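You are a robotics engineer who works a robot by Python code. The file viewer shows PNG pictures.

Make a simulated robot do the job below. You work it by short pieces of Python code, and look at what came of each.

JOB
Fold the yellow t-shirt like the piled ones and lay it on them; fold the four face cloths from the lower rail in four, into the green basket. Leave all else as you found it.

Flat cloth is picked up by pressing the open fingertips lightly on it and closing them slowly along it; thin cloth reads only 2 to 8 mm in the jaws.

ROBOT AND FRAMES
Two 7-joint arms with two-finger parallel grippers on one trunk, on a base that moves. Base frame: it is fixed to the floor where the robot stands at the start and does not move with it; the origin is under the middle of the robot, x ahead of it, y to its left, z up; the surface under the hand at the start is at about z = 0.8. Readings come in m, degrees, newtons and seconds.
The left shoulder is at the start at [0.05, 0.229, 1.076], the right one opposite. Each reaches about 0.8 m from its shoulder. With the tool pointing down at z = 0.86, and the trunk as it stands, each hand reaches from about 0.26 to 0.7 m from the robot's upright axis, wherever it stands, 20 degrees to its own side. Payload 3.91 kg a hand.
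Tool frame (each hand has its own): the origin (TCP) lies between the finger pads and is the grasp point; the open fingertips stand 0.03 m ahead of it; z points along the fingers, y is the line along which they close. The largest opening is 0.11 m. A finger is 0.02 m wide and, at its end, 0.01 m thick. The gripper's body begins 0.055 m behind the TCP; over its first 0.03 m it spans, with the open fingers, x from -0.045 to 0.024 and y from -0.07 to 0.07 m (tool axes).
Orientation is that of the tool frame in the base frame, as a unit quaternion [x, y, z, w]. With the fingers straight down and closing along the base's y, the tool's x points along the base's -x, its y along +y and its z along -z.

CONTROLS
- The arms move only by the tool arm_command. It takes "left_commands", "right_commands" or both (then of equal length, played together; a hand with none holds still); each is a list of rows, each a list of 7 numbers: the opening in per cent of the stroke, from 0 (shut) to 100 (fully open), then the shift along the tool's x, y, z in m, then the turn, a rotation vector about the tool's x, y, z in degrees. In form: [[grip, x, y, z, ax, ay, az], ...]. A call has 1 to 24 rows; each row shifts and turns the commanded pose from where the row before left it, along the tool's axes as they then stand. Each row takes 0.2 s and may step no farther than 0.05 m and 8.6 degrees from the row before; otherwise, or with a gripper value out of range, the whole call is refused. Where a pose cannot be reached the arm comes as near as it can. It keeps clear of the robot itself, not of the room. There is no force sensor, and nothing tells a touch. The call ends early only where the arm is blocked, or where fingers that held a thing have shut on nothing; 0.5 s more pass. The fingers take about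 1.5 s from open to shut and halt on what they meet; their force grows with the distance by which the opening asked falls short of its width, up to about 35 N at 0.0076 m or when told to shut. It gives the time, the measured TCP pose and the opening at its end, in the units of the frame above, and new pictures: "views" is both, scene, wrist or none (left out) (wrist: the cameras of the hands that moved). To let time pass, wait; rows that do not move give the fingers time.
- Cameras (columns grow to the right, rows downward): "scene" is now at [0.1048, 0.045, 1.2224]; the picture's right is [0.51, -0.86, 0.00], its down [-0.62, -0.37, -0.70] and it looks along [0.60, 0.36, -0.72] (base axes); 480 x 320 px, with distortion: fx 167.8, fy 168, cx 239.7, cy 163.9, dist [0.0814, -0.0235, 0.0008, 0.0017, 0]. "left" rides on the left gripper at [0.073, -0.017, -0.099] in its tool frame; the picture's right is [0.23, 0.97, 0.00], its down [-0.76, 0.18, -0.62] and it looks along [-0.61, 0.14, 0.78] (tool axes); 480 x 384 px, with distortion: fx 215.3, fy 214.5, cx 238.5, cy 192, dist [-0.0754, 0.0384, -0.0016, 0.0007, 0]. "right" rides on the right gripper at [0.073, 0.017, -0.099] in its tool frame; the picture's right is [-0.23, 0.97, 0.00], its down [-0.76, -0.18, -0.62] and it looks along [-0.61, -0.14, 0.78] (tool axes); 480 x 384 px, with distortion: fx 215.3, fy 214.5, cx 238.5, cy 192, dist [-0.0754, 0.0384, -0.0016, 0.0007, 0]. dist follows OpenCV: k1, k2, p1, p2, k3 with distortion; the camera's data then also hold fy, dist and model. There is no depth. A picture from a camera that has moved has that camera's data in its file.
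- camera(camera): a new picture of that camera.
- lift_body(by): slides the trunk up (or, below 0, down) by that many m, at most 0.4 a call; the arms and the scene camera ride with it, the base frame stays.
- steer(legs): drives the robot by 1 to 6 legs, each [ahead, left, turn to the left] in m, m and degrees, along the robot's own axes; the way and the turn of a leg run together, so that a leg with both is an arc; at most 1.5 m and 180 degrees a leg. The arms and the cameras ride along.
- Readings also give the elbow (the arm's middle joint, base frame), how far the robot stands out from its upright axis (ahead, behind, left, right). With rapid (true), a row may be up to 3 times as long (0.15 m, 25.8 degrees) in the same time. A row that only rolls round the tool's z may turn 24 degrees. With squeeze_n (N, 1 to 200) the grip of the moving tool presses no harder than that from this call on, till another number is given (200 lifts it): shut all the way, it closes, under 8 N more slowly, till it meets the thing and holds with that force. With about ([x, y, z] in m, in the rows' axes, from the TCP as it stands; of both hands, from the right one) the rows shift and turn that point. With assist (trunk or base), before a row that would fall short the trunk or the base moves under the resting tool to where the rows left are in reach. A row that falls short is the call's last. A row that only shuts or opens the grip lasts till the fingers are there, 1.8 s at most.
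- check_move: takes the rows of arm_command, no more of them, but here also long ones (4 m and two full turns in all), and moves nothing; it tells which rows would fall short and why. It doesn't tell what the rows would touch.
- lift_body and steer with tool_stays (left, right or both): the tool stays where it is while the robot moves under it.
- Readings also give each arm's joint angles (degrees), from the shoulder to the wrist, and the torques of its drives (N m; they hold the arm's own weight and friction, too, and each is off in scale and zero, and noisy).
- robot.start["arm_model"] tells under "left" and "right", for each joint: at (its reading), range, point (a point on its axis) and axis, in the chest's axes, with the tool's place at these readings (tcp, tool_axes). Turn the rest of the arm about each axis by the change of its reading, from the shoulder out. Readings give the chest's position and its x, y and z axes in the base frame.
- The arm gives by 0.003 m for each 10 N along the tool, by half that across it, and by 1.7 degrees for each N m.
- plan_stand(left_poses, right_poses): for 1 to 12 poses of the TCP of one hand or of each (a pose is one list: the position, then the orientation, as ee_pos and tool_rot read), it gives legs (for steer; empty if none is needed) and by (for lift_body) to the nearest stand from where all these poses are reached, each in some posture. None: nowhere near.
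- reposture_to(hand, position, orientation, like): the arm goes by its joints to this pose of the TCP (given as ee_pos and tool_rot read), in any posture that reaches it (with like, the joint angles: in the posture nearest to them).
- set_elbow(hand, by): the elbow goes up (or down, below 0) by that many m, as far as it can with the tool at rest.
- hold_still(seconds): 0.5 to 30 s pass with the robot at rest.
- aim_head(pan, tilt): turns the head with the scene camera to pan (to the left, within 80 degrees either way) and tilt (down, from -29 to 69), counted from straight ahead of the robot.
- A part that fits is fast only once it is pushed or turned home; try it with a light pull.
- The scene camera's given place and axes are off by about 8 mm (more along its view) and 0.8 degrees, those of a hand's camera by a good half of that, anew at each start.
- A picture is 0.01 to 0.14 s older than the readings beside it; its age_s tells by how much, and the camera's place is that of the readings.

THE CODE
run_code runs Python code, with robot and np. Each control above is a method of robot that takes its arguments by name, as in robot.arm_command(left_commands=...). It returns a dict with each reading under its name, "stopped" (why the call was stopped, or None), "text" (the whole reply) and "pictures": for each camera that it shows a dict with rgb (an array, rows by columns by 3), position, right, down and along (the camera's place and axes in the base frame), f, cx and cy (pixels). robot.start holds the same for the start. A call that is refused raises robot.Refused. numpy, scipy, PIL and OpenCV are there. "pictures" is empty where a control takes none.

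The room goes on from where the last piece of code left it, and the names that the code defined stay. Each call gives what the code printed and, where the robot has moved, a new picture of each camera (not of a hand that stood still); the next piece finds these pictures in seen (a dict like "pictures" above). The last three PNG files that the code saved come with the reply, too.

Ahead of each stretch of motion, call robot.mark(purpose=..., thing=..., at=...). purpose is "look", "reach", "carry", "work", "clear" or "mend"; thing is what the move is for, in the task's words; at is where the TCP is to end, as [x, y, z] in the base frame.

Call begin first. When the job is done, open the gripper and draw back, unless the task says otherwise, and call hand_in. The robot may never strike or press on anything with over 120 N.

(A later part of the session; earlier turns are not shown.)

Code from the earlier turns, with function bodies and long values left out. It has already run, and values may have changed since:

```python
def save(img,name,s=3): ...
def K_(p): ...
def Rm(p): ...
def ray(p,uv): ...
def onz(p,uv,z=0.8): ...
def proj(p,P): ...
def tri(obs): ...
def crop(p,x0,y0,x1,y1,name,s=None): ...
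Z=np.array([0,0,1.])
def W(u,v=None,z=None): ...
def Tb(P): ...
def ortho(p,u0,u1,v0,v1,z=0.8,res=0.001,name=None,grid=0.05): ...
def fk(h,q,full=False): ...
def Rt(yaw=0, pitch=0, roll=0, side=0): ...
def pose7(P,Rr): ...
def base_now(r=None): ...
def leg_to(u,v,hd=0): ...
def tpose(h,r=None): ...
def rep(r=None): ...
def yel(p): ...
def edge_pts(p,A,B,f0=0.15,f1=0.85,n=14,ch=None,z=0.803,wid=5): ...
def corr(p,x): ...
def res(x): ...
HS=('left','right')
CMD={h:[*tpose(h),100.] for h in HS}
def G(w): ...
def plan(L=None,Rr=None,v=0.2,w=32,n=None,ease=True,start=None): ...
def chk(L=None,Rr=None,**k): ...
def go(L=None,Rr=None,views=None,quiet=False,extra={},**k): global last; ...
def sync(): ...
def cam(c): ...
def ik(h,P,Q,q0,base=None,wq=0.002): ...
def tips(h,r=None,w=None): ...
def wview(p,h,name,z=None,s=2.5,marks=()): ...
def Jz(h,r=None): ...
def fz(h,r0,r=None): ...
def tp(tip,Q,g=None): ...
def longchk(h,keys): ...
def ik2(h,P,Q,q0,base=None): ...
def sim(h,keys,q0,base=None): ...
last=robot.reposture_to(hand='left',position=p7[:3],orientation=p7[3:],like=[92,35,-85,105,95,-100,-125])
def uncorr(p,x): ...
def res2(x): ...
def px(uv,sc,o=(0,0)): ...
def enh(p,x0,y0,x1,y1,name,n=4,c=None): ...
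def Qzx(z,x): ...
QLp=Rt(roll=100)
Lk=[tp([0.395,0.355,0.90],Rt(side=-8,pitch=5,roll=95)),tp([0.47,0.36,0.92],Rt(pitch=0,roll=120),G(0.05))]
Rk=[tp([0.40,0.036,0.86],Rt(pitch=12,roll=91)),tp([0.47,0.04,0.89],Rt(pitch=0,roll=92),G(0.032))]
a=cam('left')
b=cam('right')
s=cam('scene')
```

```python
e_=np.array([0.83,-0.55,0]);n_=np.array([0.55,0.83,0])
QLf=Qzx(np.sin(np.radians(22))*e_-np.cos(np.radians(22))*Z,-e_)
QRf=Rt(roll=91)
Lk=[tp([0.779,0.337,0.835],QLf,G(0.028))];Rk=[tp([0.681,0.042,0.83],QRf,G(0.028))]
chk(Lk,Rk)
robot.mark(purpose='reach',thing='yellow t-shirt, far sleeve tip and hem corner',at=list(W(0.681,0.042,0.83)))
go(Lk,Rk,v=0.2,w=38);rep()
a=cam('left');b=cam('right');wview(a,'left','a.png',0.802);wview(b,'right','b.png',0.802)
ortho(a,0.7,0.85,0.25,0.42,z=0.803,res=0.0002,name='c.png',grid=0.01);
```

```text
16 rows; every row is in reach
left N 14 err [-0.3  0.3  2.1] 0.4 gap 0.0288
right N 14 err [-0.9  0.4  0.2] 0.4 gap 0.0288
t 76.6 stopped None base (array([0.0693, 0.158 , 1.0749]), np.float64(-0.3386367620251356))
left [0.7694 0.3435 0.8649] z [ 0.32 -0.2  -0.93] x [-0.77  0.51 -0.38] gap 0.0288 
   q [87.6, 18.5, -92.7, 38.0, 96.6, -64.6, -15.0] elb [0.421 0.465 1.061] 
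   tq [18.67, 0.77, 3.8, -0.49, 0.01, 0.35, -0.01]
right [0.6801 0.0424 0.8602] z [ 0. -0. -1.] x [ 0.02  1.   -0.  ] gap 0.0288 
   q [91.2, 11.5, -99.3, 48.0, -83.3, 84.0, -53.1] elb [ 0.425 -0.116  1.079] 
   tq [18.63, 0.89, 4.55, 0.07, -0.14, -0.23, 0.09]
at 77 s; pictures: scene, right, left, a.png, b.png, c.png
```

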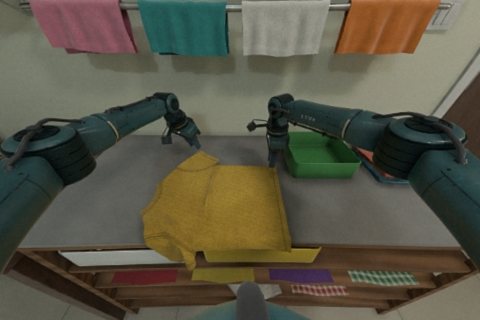

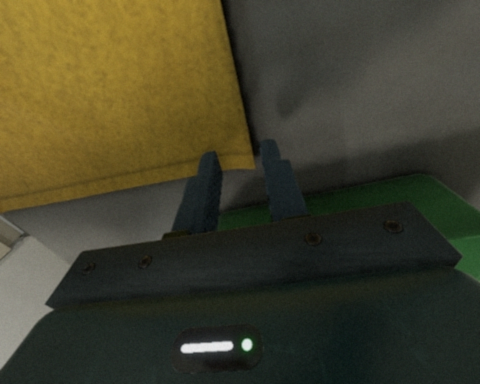

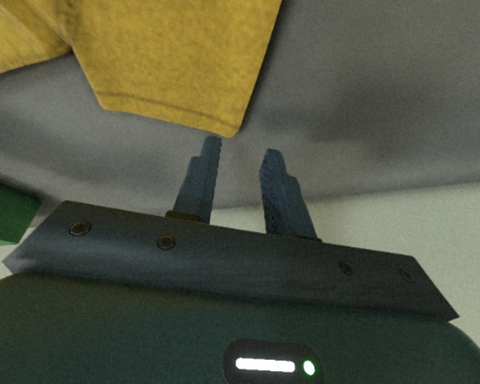

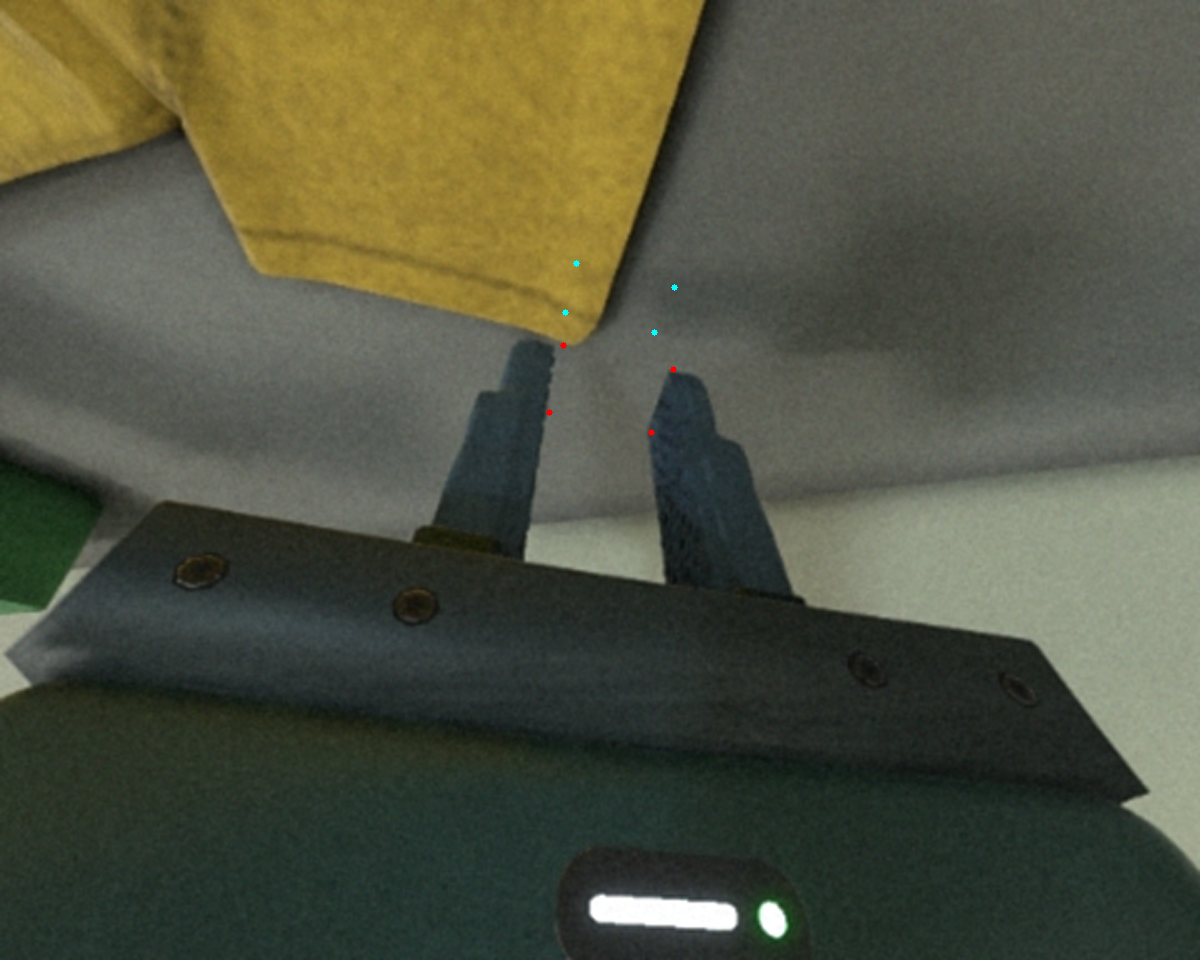

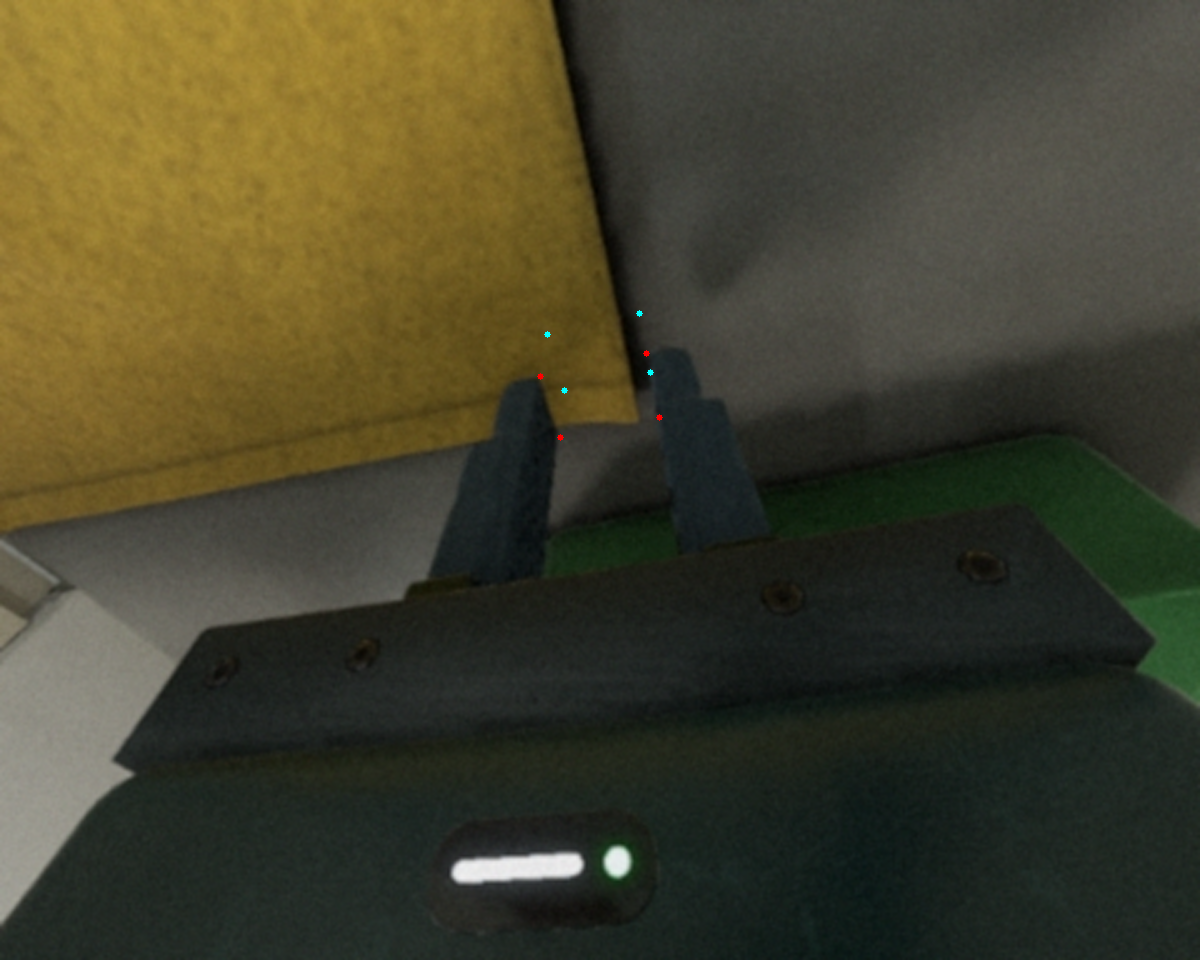

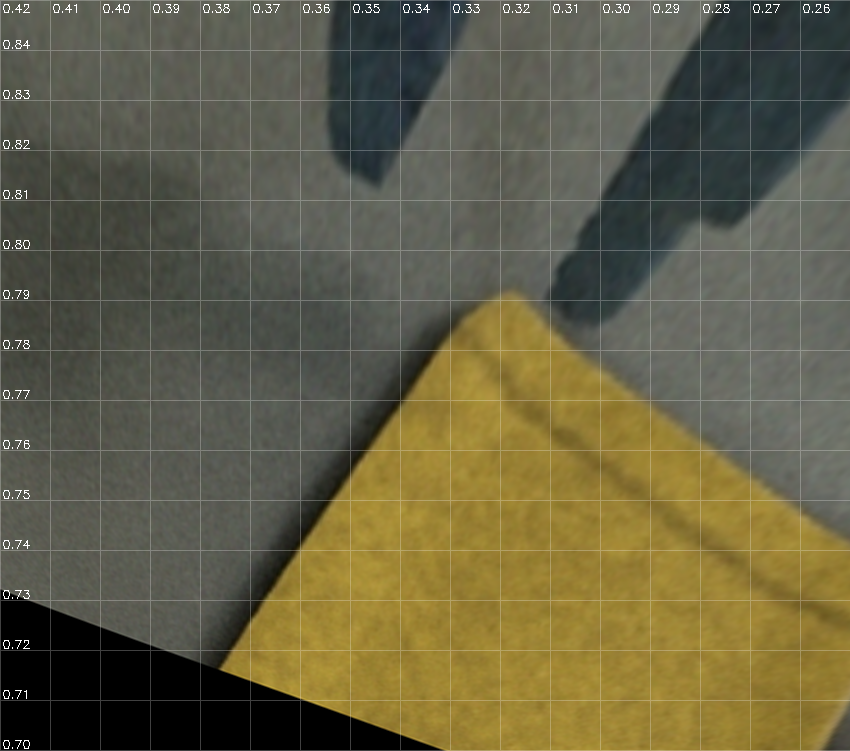

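```python
tL=np.array([0.770,0.3295,0.8015]);tR=np.array([0.681,0.042,0.7978])
r0=last
go([tp(tL+[0,0,0.008],QLf),tp(tL,QLf)],[tp(tR+[0,0,0.008],QRf),tp(tR,QRf)],v=0.05)
print([np.round(fz(h,r0),1) for h in HS])
a=cam('left');b=cam('right');crop(a,140,60,360,240,'a.png');crop(b,140,60,360,240,'b.png')
```

```text
left N 6 err [-0.2  0.5  2.8] 0.4 gap 0.0288
right N 6 err [0.1 0.3 2. ] 0.4 gap 0.0288
[array([-1. ,  0.5,  1.8]), array([-1.7, -1.2,  6. ])]
a.png origin 140 60 scale 5
b.png origin 140 60 scale 5
at 78 s; pictures: scene, right, left, a.png, b.png
```

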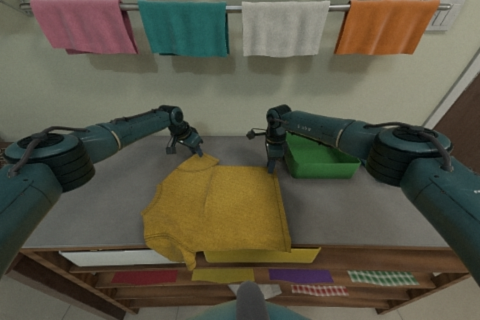

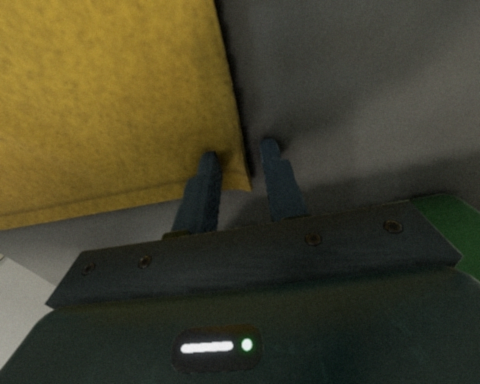

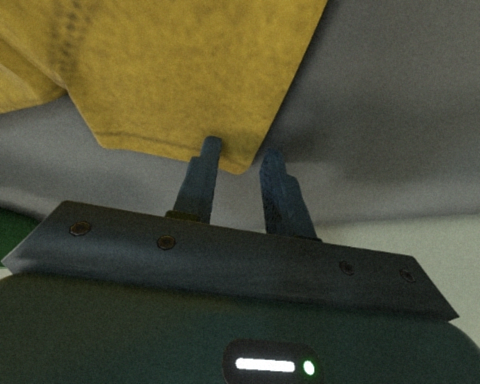

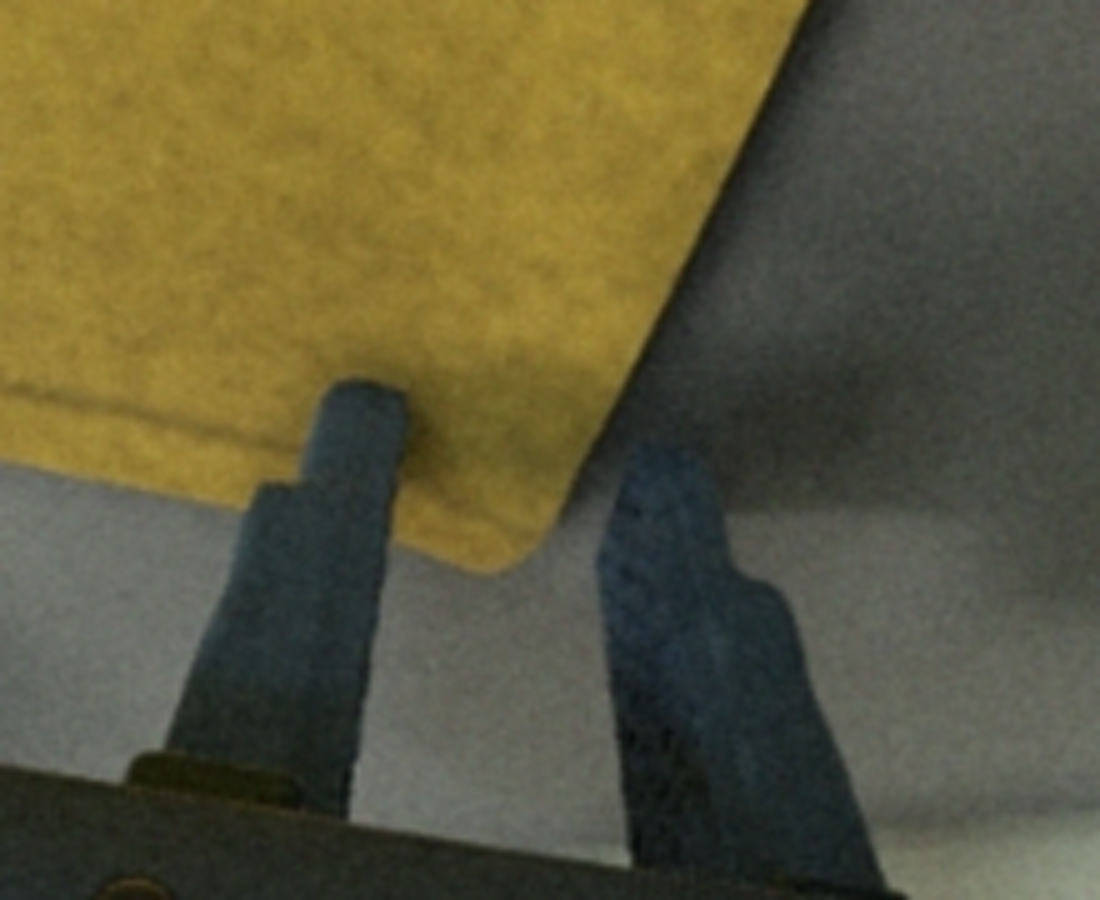

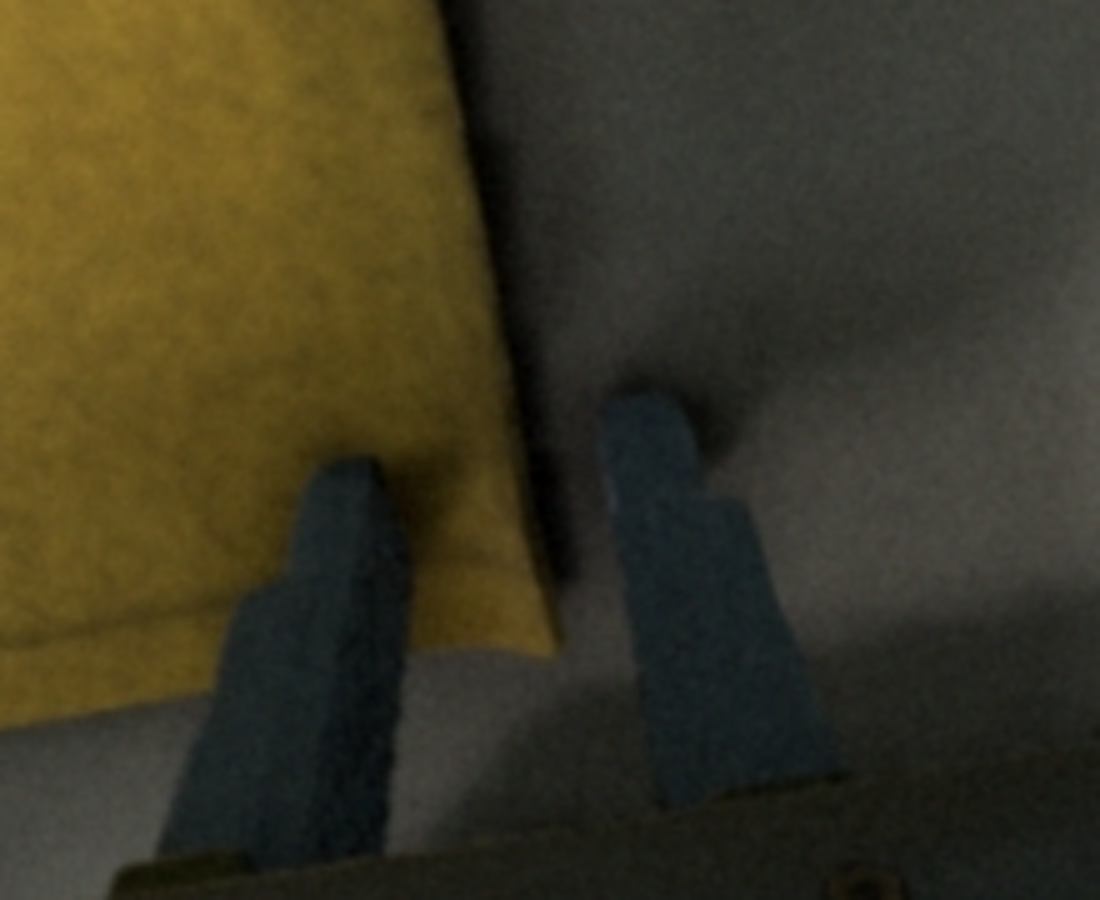

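```python
robot.mark(purpose='work',thing='yellow t-shirt, far side: pinch',at=list(W(0.672,0.042,0.828)))
go([tp(tL+[0,0,-0.0015],QLf,G(0.026)),tp(tL-n_*0.009+[0,0,-0.0015],QLf,0)],[tp(tR,QRf,G(0.026)),tp(tR+[-0.009,0,0],QRf,0)],n=7,ease=False)
print([np.round(fz(h,r0),1) for h in HS])
a=cam('left');b=cam('right');crop(a,140,60,360,240,'a.png');crop(b,140,60,360,240,'b.png')
```

```text
left N 7 err [0.3 0.3 3. ] 0.4 gap 0.0021
right N 7 err [1.  0.6 2.1] 0.3 gap 0.0036
[array([-1. ,  0.3,  0.9]), array([ 1.9, -0.2,  4. ])]
a.png origin 140 60 scale 5
b.png origin 140 60 scale 5
at 80 s; pictures: scene, right, left, a.png, b.png
```

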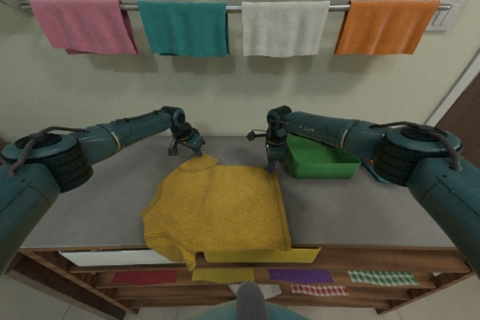

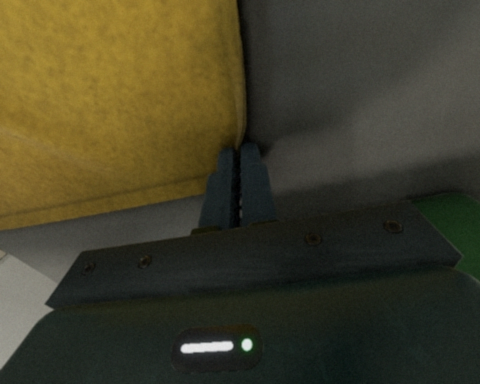

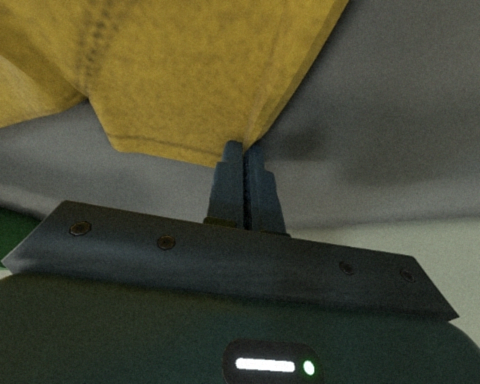

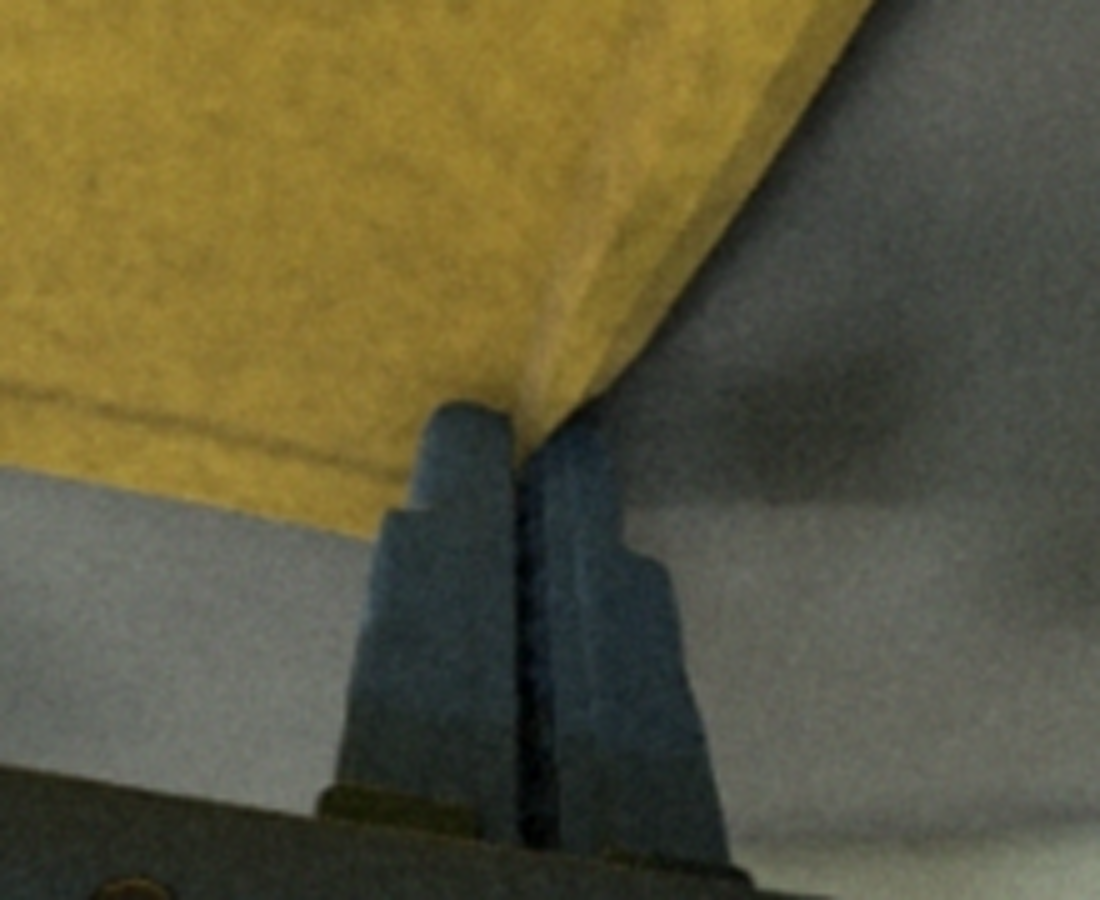

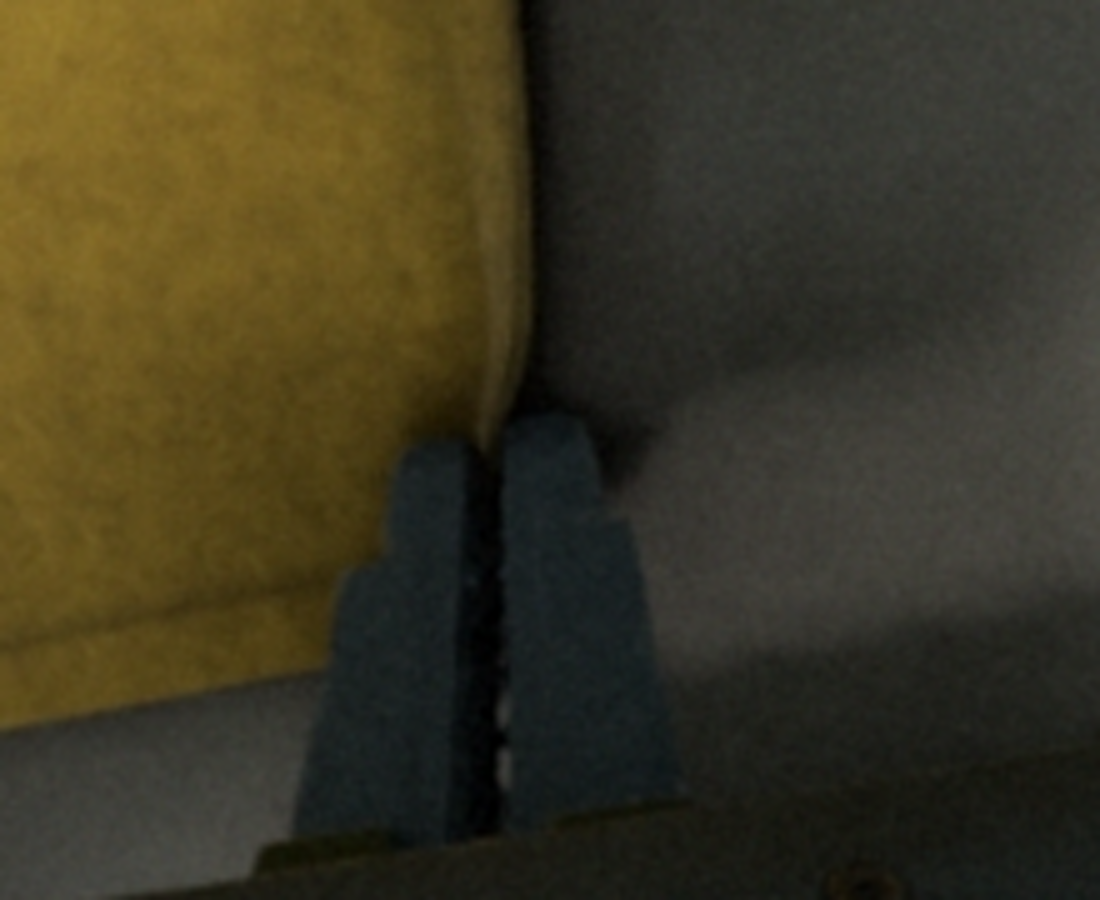

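```python
Lk=[tp([0.775,0.325,0.825],Qzx([0.38,-0.22,-0.9],[-0.8,0.58,0])),tp([0.86,0.345,0.895],Qzx([0.68,-0.28,-0.68],[-0.55,0.8,0]))]
Rk=[tp([0.685,0.044,0.812],Rt(pitch=5,roll=91)),tp([0.795,0.06,0.84],Rt(pitch=33,roll=90))]
chk(Lk,Rk,v=0.09,w=20)
robot.mark(purpose='work',thing='yellow t-shirt: draw it back by its far side',at=list(W(Rk[-1][0])))
go(Lk,Rk,v=0.09,w=20);rep()
s=cam('scene');crop(s,120,110,360,290,'a.png');ortho(s,0.3,0.95,-0.1,0.55,z=0.803,res=0.0007,name='b.png');
```

```text
13 rows; every row is in reach
left N 13 err [-0.1 -0.9  2.9] 0.4 gap 0.0021
right N 13 err [0.2 0.3 0.3] 0.5 gap 0.0018
t 83.3 stopped None base (array([0.0693, 0.1579, 1.0768]), np.float64(-0.3386367620251356))
left [0.8395 0.3525 0.9183] z [ 0.68 -0.28 -0.68] x [-0.19  0.83 -0.53] gap 0.0021 
   q [86.1, 20.6, -86.8, 37.6, 91.8, -41.0, -51.7] elb [0.417 0.475 1.057] 
   tq [18.45, 0.48, 3.9, -0.04, -0.09, 0.74, -0.06]
right [0.7789 0.0603 0.8655] z [ 0.55 -0.   -0.84] x [-0.  1. -0.] gap 0.0018 
   q [90.1, 9.2, -103.6, 47.6, -104.7, 54.9, -43.5] elb [ 0.427 -0.104  1.073] 
   tq [18.32, 0.24, 4.83, -0.53, -0.39, -0.61, 0.04]
a.png origin 120 110 scale 5
at 84 s; pictures: scene, right, left, a.png, b.png
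```

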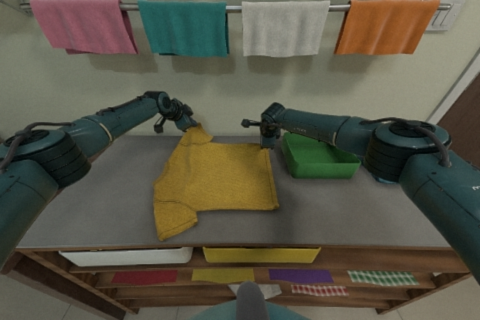

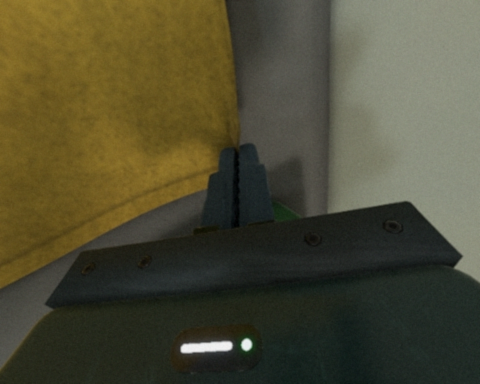

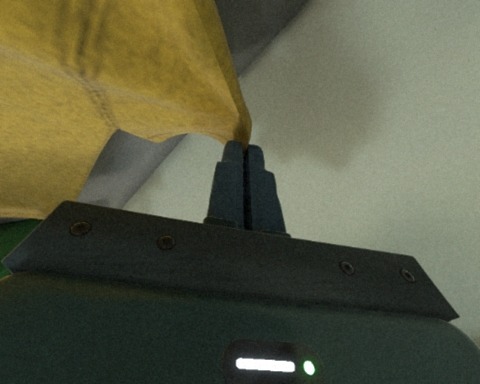

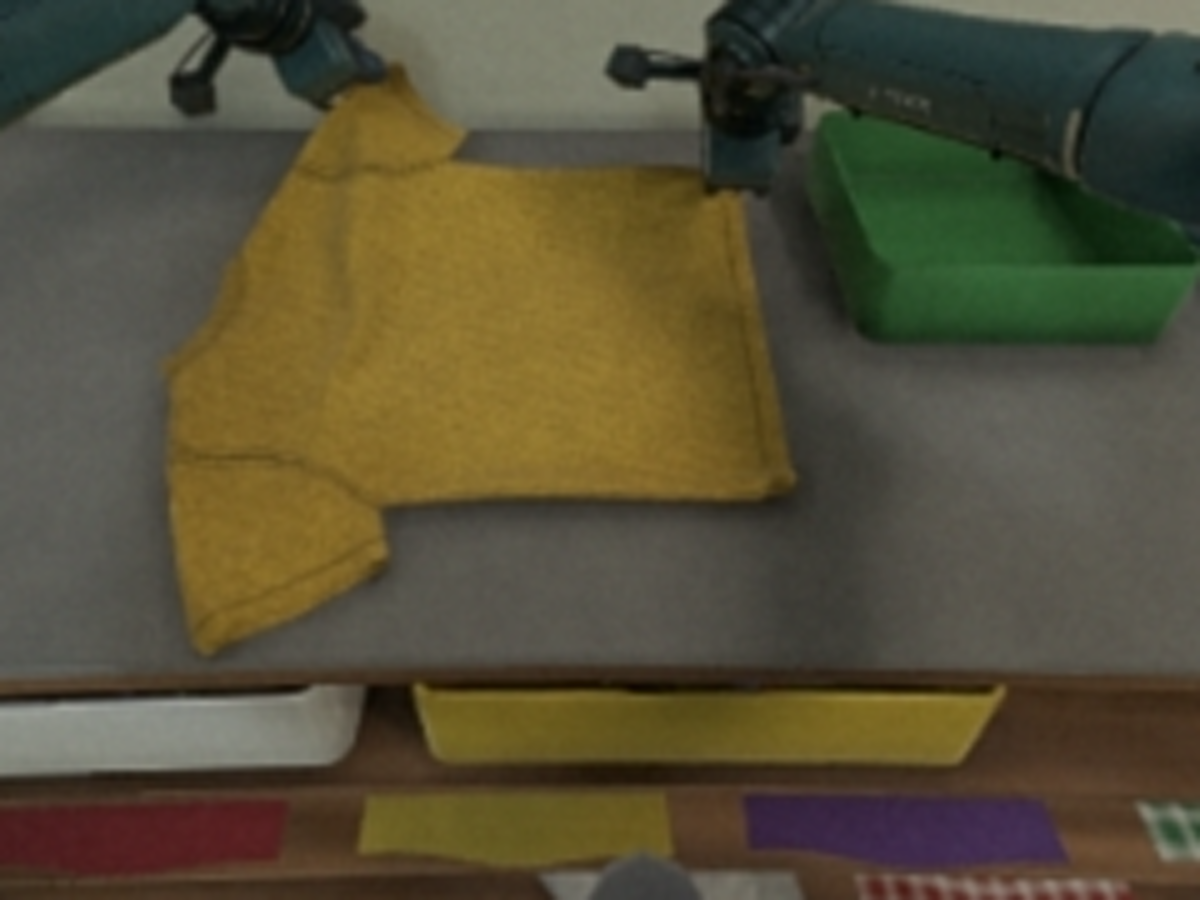

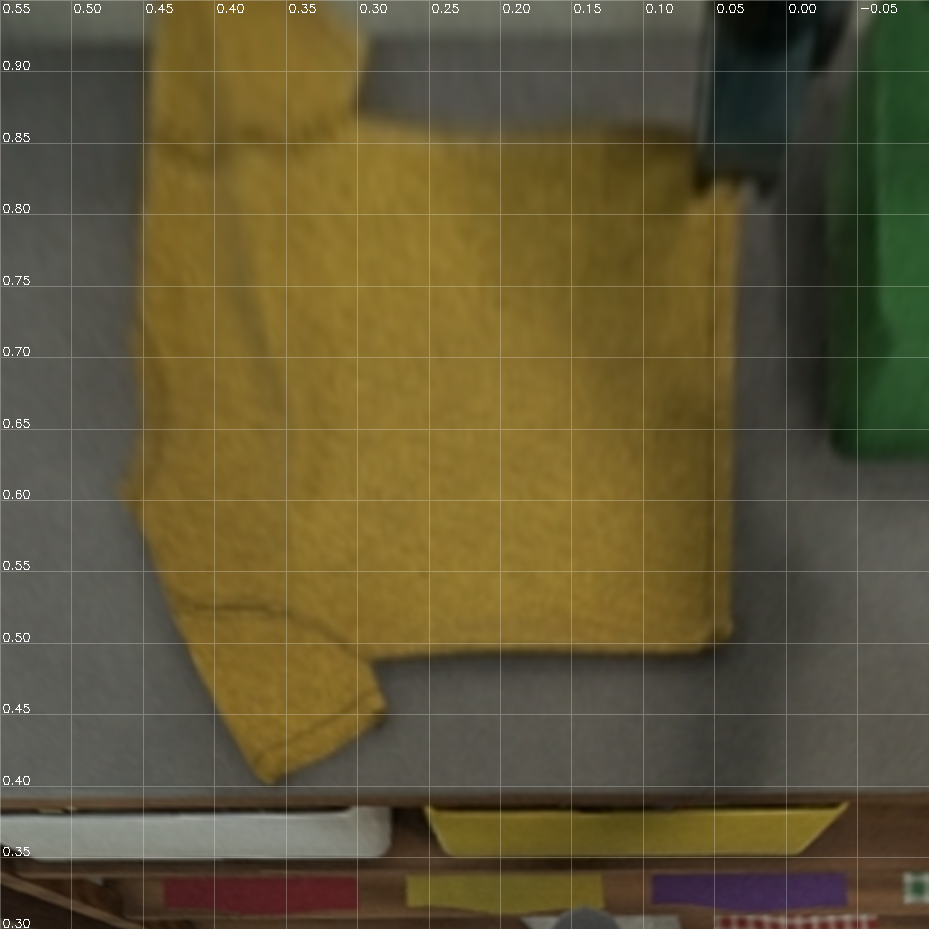

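```python
Lk=[tp([0.78,0.346,0.925],Qzx([0.55,-0.45,-0.70],[0.15,0.9,0])),tp([0.68,0.346,0.90],Qzx([0.35,-0.62,-0.70],[0.6,0.75,0])),tp([0.602,0.346,0.828],Qzx([0.2,-0.71,-0.67],[0.83,0.55,0]))]
Rk=[tp([0.76,0.059,0.85],Rt(pitch=40,roll=90)),tp([0.72,0.058,0.846],Rt(pitch=45,roll=90)),tp([0.69,0.057,0.825],Rt(pitch=48,roll=90))]
chk(Lk,Rk,v=0.1,w=28)
robot.mark(purpose='work',thing='yellow t-shirt: fold the far side in',at=list(W(Rk[-1][0])))
go(Lk,Rk,v=0.1,w=28);rep()
s=cam('scene');crop(s,120,110,360,270,'a.png');ortho(s,0.35,0.85,-0.1,0.55,z=0.808,res=0.0006,name='b.png');
```

```text
19 rows; every row is in reach
left N 19 err [0.1 0.3 1.6] 0.4 gap 0.0018
right N 19 err [ 0.3 -0.   0.1] 0.2 gap 0.0018
t 91.0 stopped None base (array([0.0694, 0.1579, 1.0757]), np.float64(-0.3386367620251356))
left [0.5961 0.3677 0.8498] z [ 0.2  -0.71 -0.68] x [ 0.9   0.4  -0.15] gap 0.0018 
   q [68.3, 58.0, -77.2, 89.2, 118.0, -53.0, -136.9] elb [0.292 0.638 1.013] 
   tq [11.91, 2.55, 7.13, 0.46, 0.6, 0.22, -0.11]
right [0.668  0.057  0.8452] z [ 0.74 -0.   -0.67] x [-0.  1. -0.] gap 0.0018 
   q [94.3, 25.8, -114.6, 95.2, -141.4, 58.7, 3.7] elb [ 0.404 -0.191  1.089] 
   tq [15.21, 0.38, 6.26, -0.09, -0.77, -0.11, 0.05]
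a.png origin 120 110 scale 5
at 91 s; pictures: scene, right, left, a.png, b.png
```

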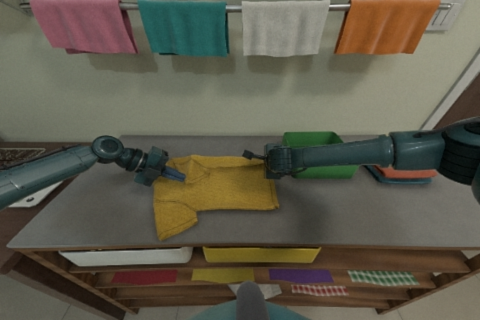

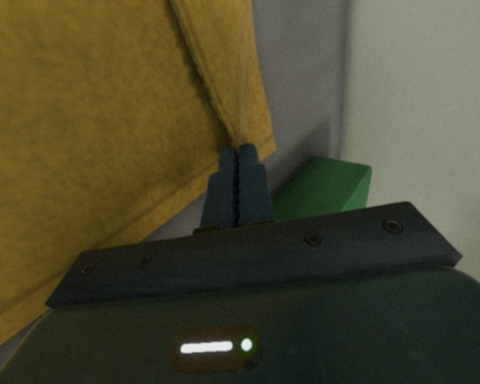

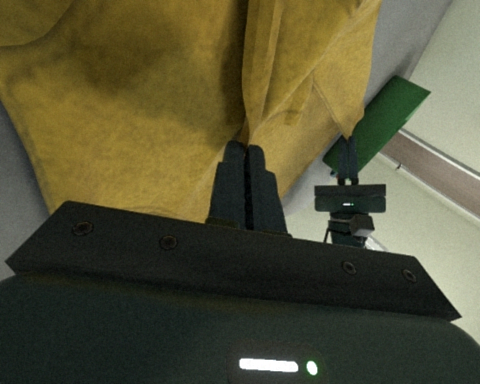

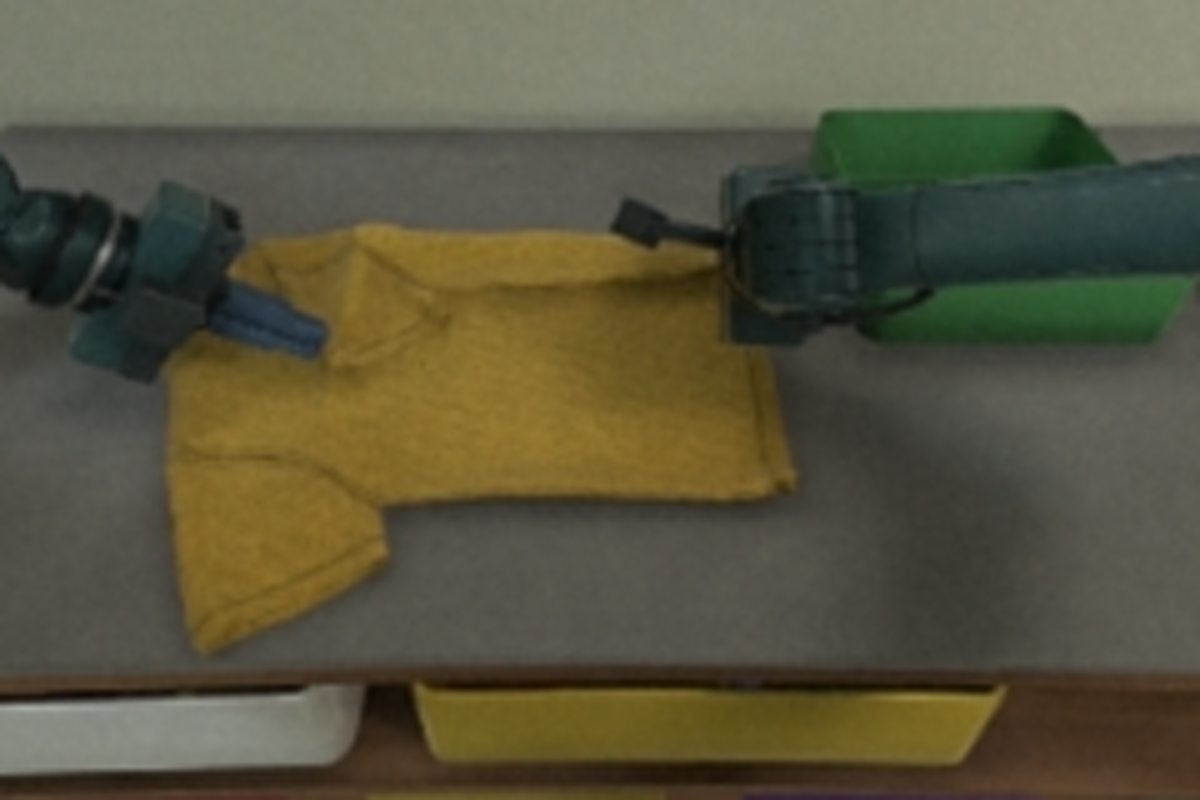

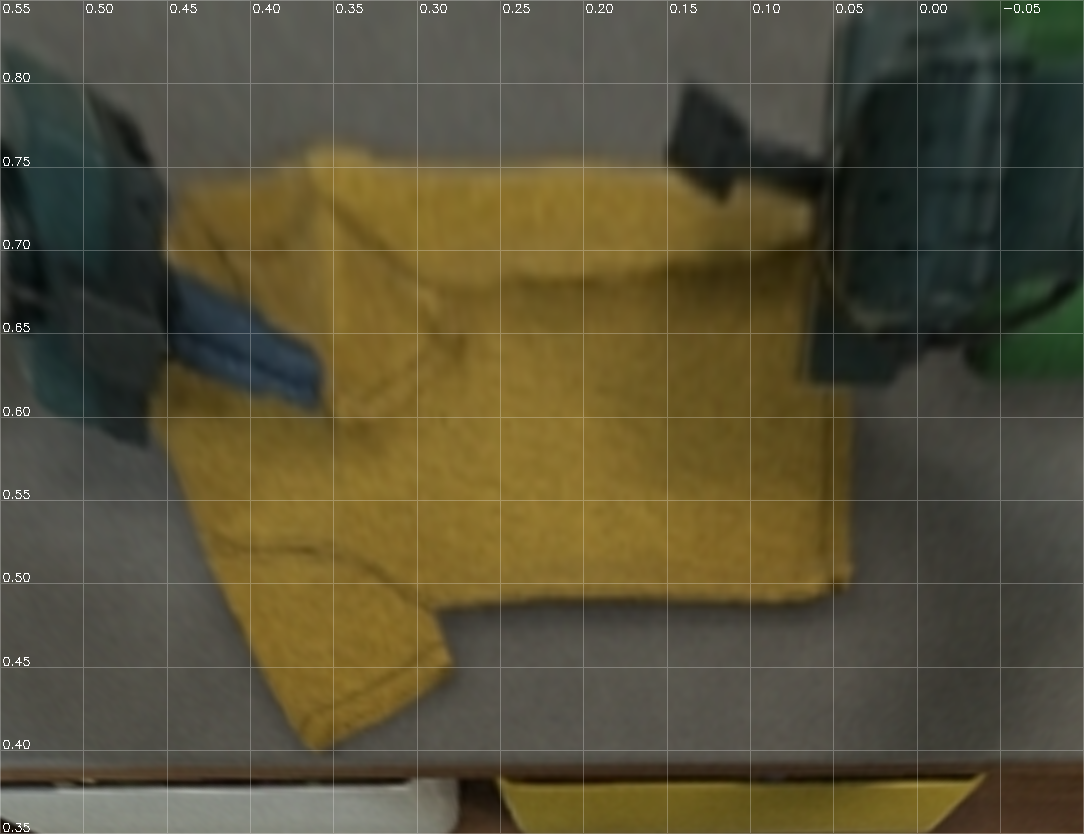

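```python
b=cam('right');a=cam('left')
print(Tb(onz(b,[(275,150),(262,80),(253,10)],0.81)))
print(Tb(onz(a,[(365,115),(372,50),(381,5)],0.81)))
Lk=[tp([0.594,0.348,0.817],Qzx([0.2,-0.68,-0.70],[0.83,0.55,0]))]
Rk=[tp([0.676,0.056,0.816],Rt(pitch=44,roll=90))]
go(Lk,Rk,v=0.04,w=20)
b=cam('right');print(Tb(onz(b,[(275,150),(262,80),(253,10)],0.81)))
s=cam('scene');ortho(s,0.35,0.85,-0.1,0.55,z=0.812,res=0.0006,name='b.png');
```

```text
[[0.7477 0.0298 0.81  ]
 [0.7445 0.0929 0.81  ]
 [0.7464 0.136  0.81  ]]
[[ 0.7601 -0.069   0.81  ]
 [ 0.7513  0.2024  0.81  ]
 [ 0.7531  0.2633  0.81  ]]
left N 4 err [0.4 0.6 1.7] 0.5 gap 0.0018
right N 4 err [ 0.6 -0.5 -0.2] 0.2 gap 0.0018
[[0.7185 0.0389 0.81  ]
 [0.7159 0.0952 0.81  ]
 [0.7174 0.1338 0.81  ]]
at 93 s; pictures: scene, right, left, b.png
```

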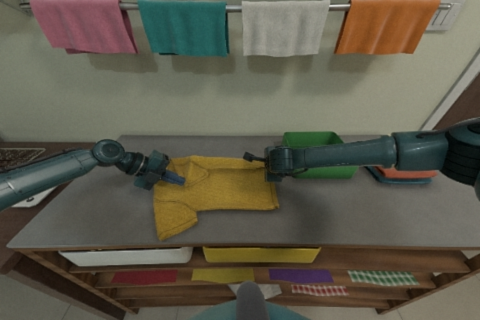

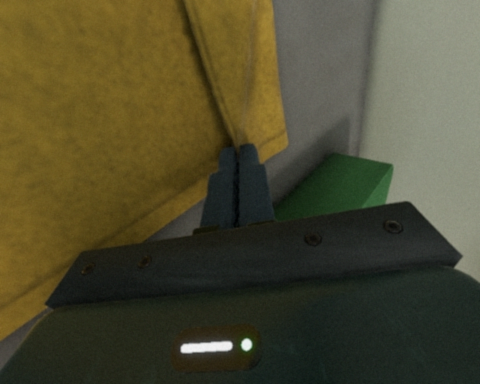

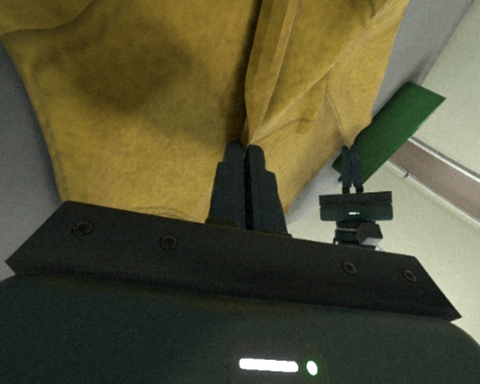

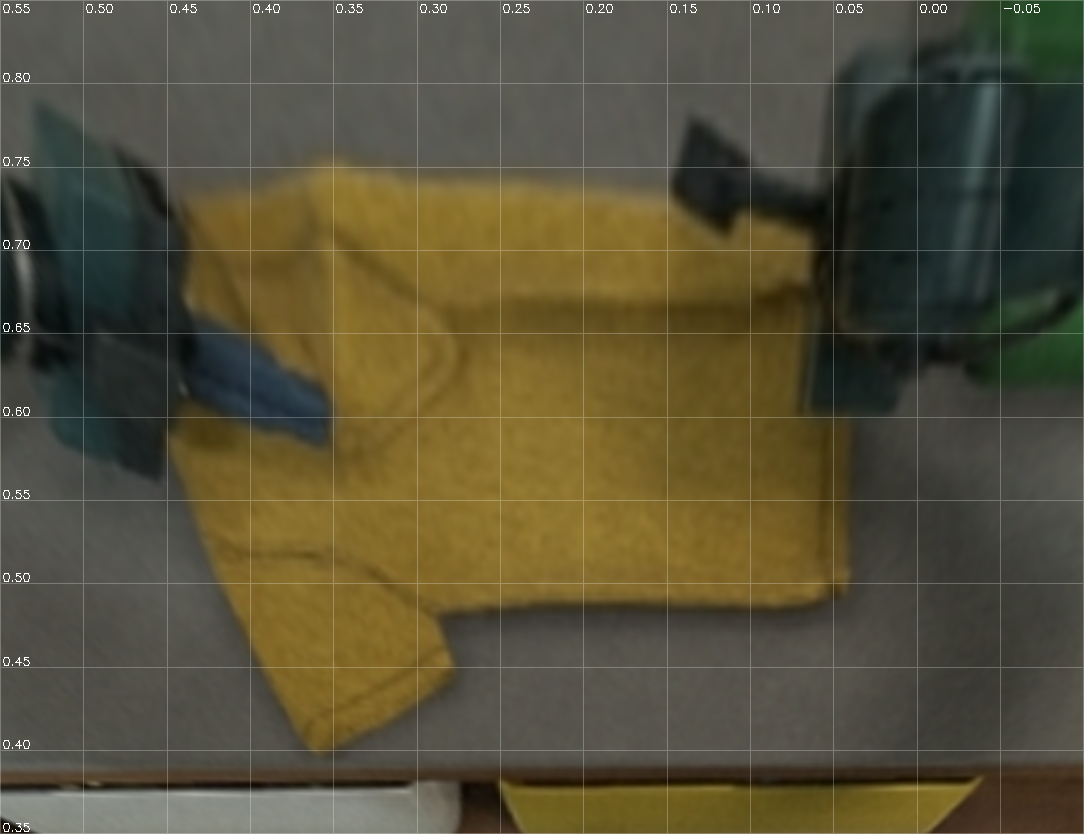

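```python
def back(h,d,dz=0,g=None): return (CMD[h][0]-CMD[h][1].apply([0,0,d])+[0,0,dz],None,g)
robot.mark(purpose='clear',thing='yellow t-shirt, far side',at=list(W(0.63,0.056,0.87)))
go([back('left',0,0.003,G(0.015))],[back('right',0,0.003,G(0.015))],n=2,ease=False)
e_=np.array([-0.88,-0.47,0]);n_=np.array([-0.47,0.88,0])
QLn=Qzx(-Z,-e_);QRn=Rt(roll=90)
Lk=[(CMD['left'][0]+[-0.005,0.025,0.012],None,G(0.018)),tp([0.50,0.375,0.87],Qzx([0.08,-0.3,-0.95],-e_)),tp([0.424,0.362,0.835],QLn,G(0.028))]
Rk=[(CMD['right'][0]+[-0.025,0,0.012],None,G(0.018)),tp([0.57,0.06,0.86],Rt(pitch=18,roll=90)),tp([0.50,0.07,0.83],QRn,G(0.028))]
chk(Lk,Rk,v=0.15)
robot.mark(purpose='reach',thing='yellow t-shirt, near sleeve tip and hem corner',at=list(W(0.50,0.07,0.83)))
go(Lk,Rk,v=0.15)
a=cam('left');b=cam('right');wview(a,'left','a.png',0.802);wview(b,'right','b.png',0.802)
s=cam('scene');ortho(s,0.35,0.85,-0.1,0.55,z=0.808,res=0.0006,name='c.png');
```

```text
left N 2 err [-0.   0.1  1.4] 0.4 gap 0.015
right N 2 err [ 0.8 -0.1  0.4] 0.2 gap 0.015
10 rows; every row is in reach
left N 10 err [-0.4  0.8  0.7] 0.4 gap 0.027
right N 10 err [-0.1 -0.3 -0.4] 0.3 gap 0.0279
at 96 s; pictures: scene, right, left, a.png, b.png, c.png
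```

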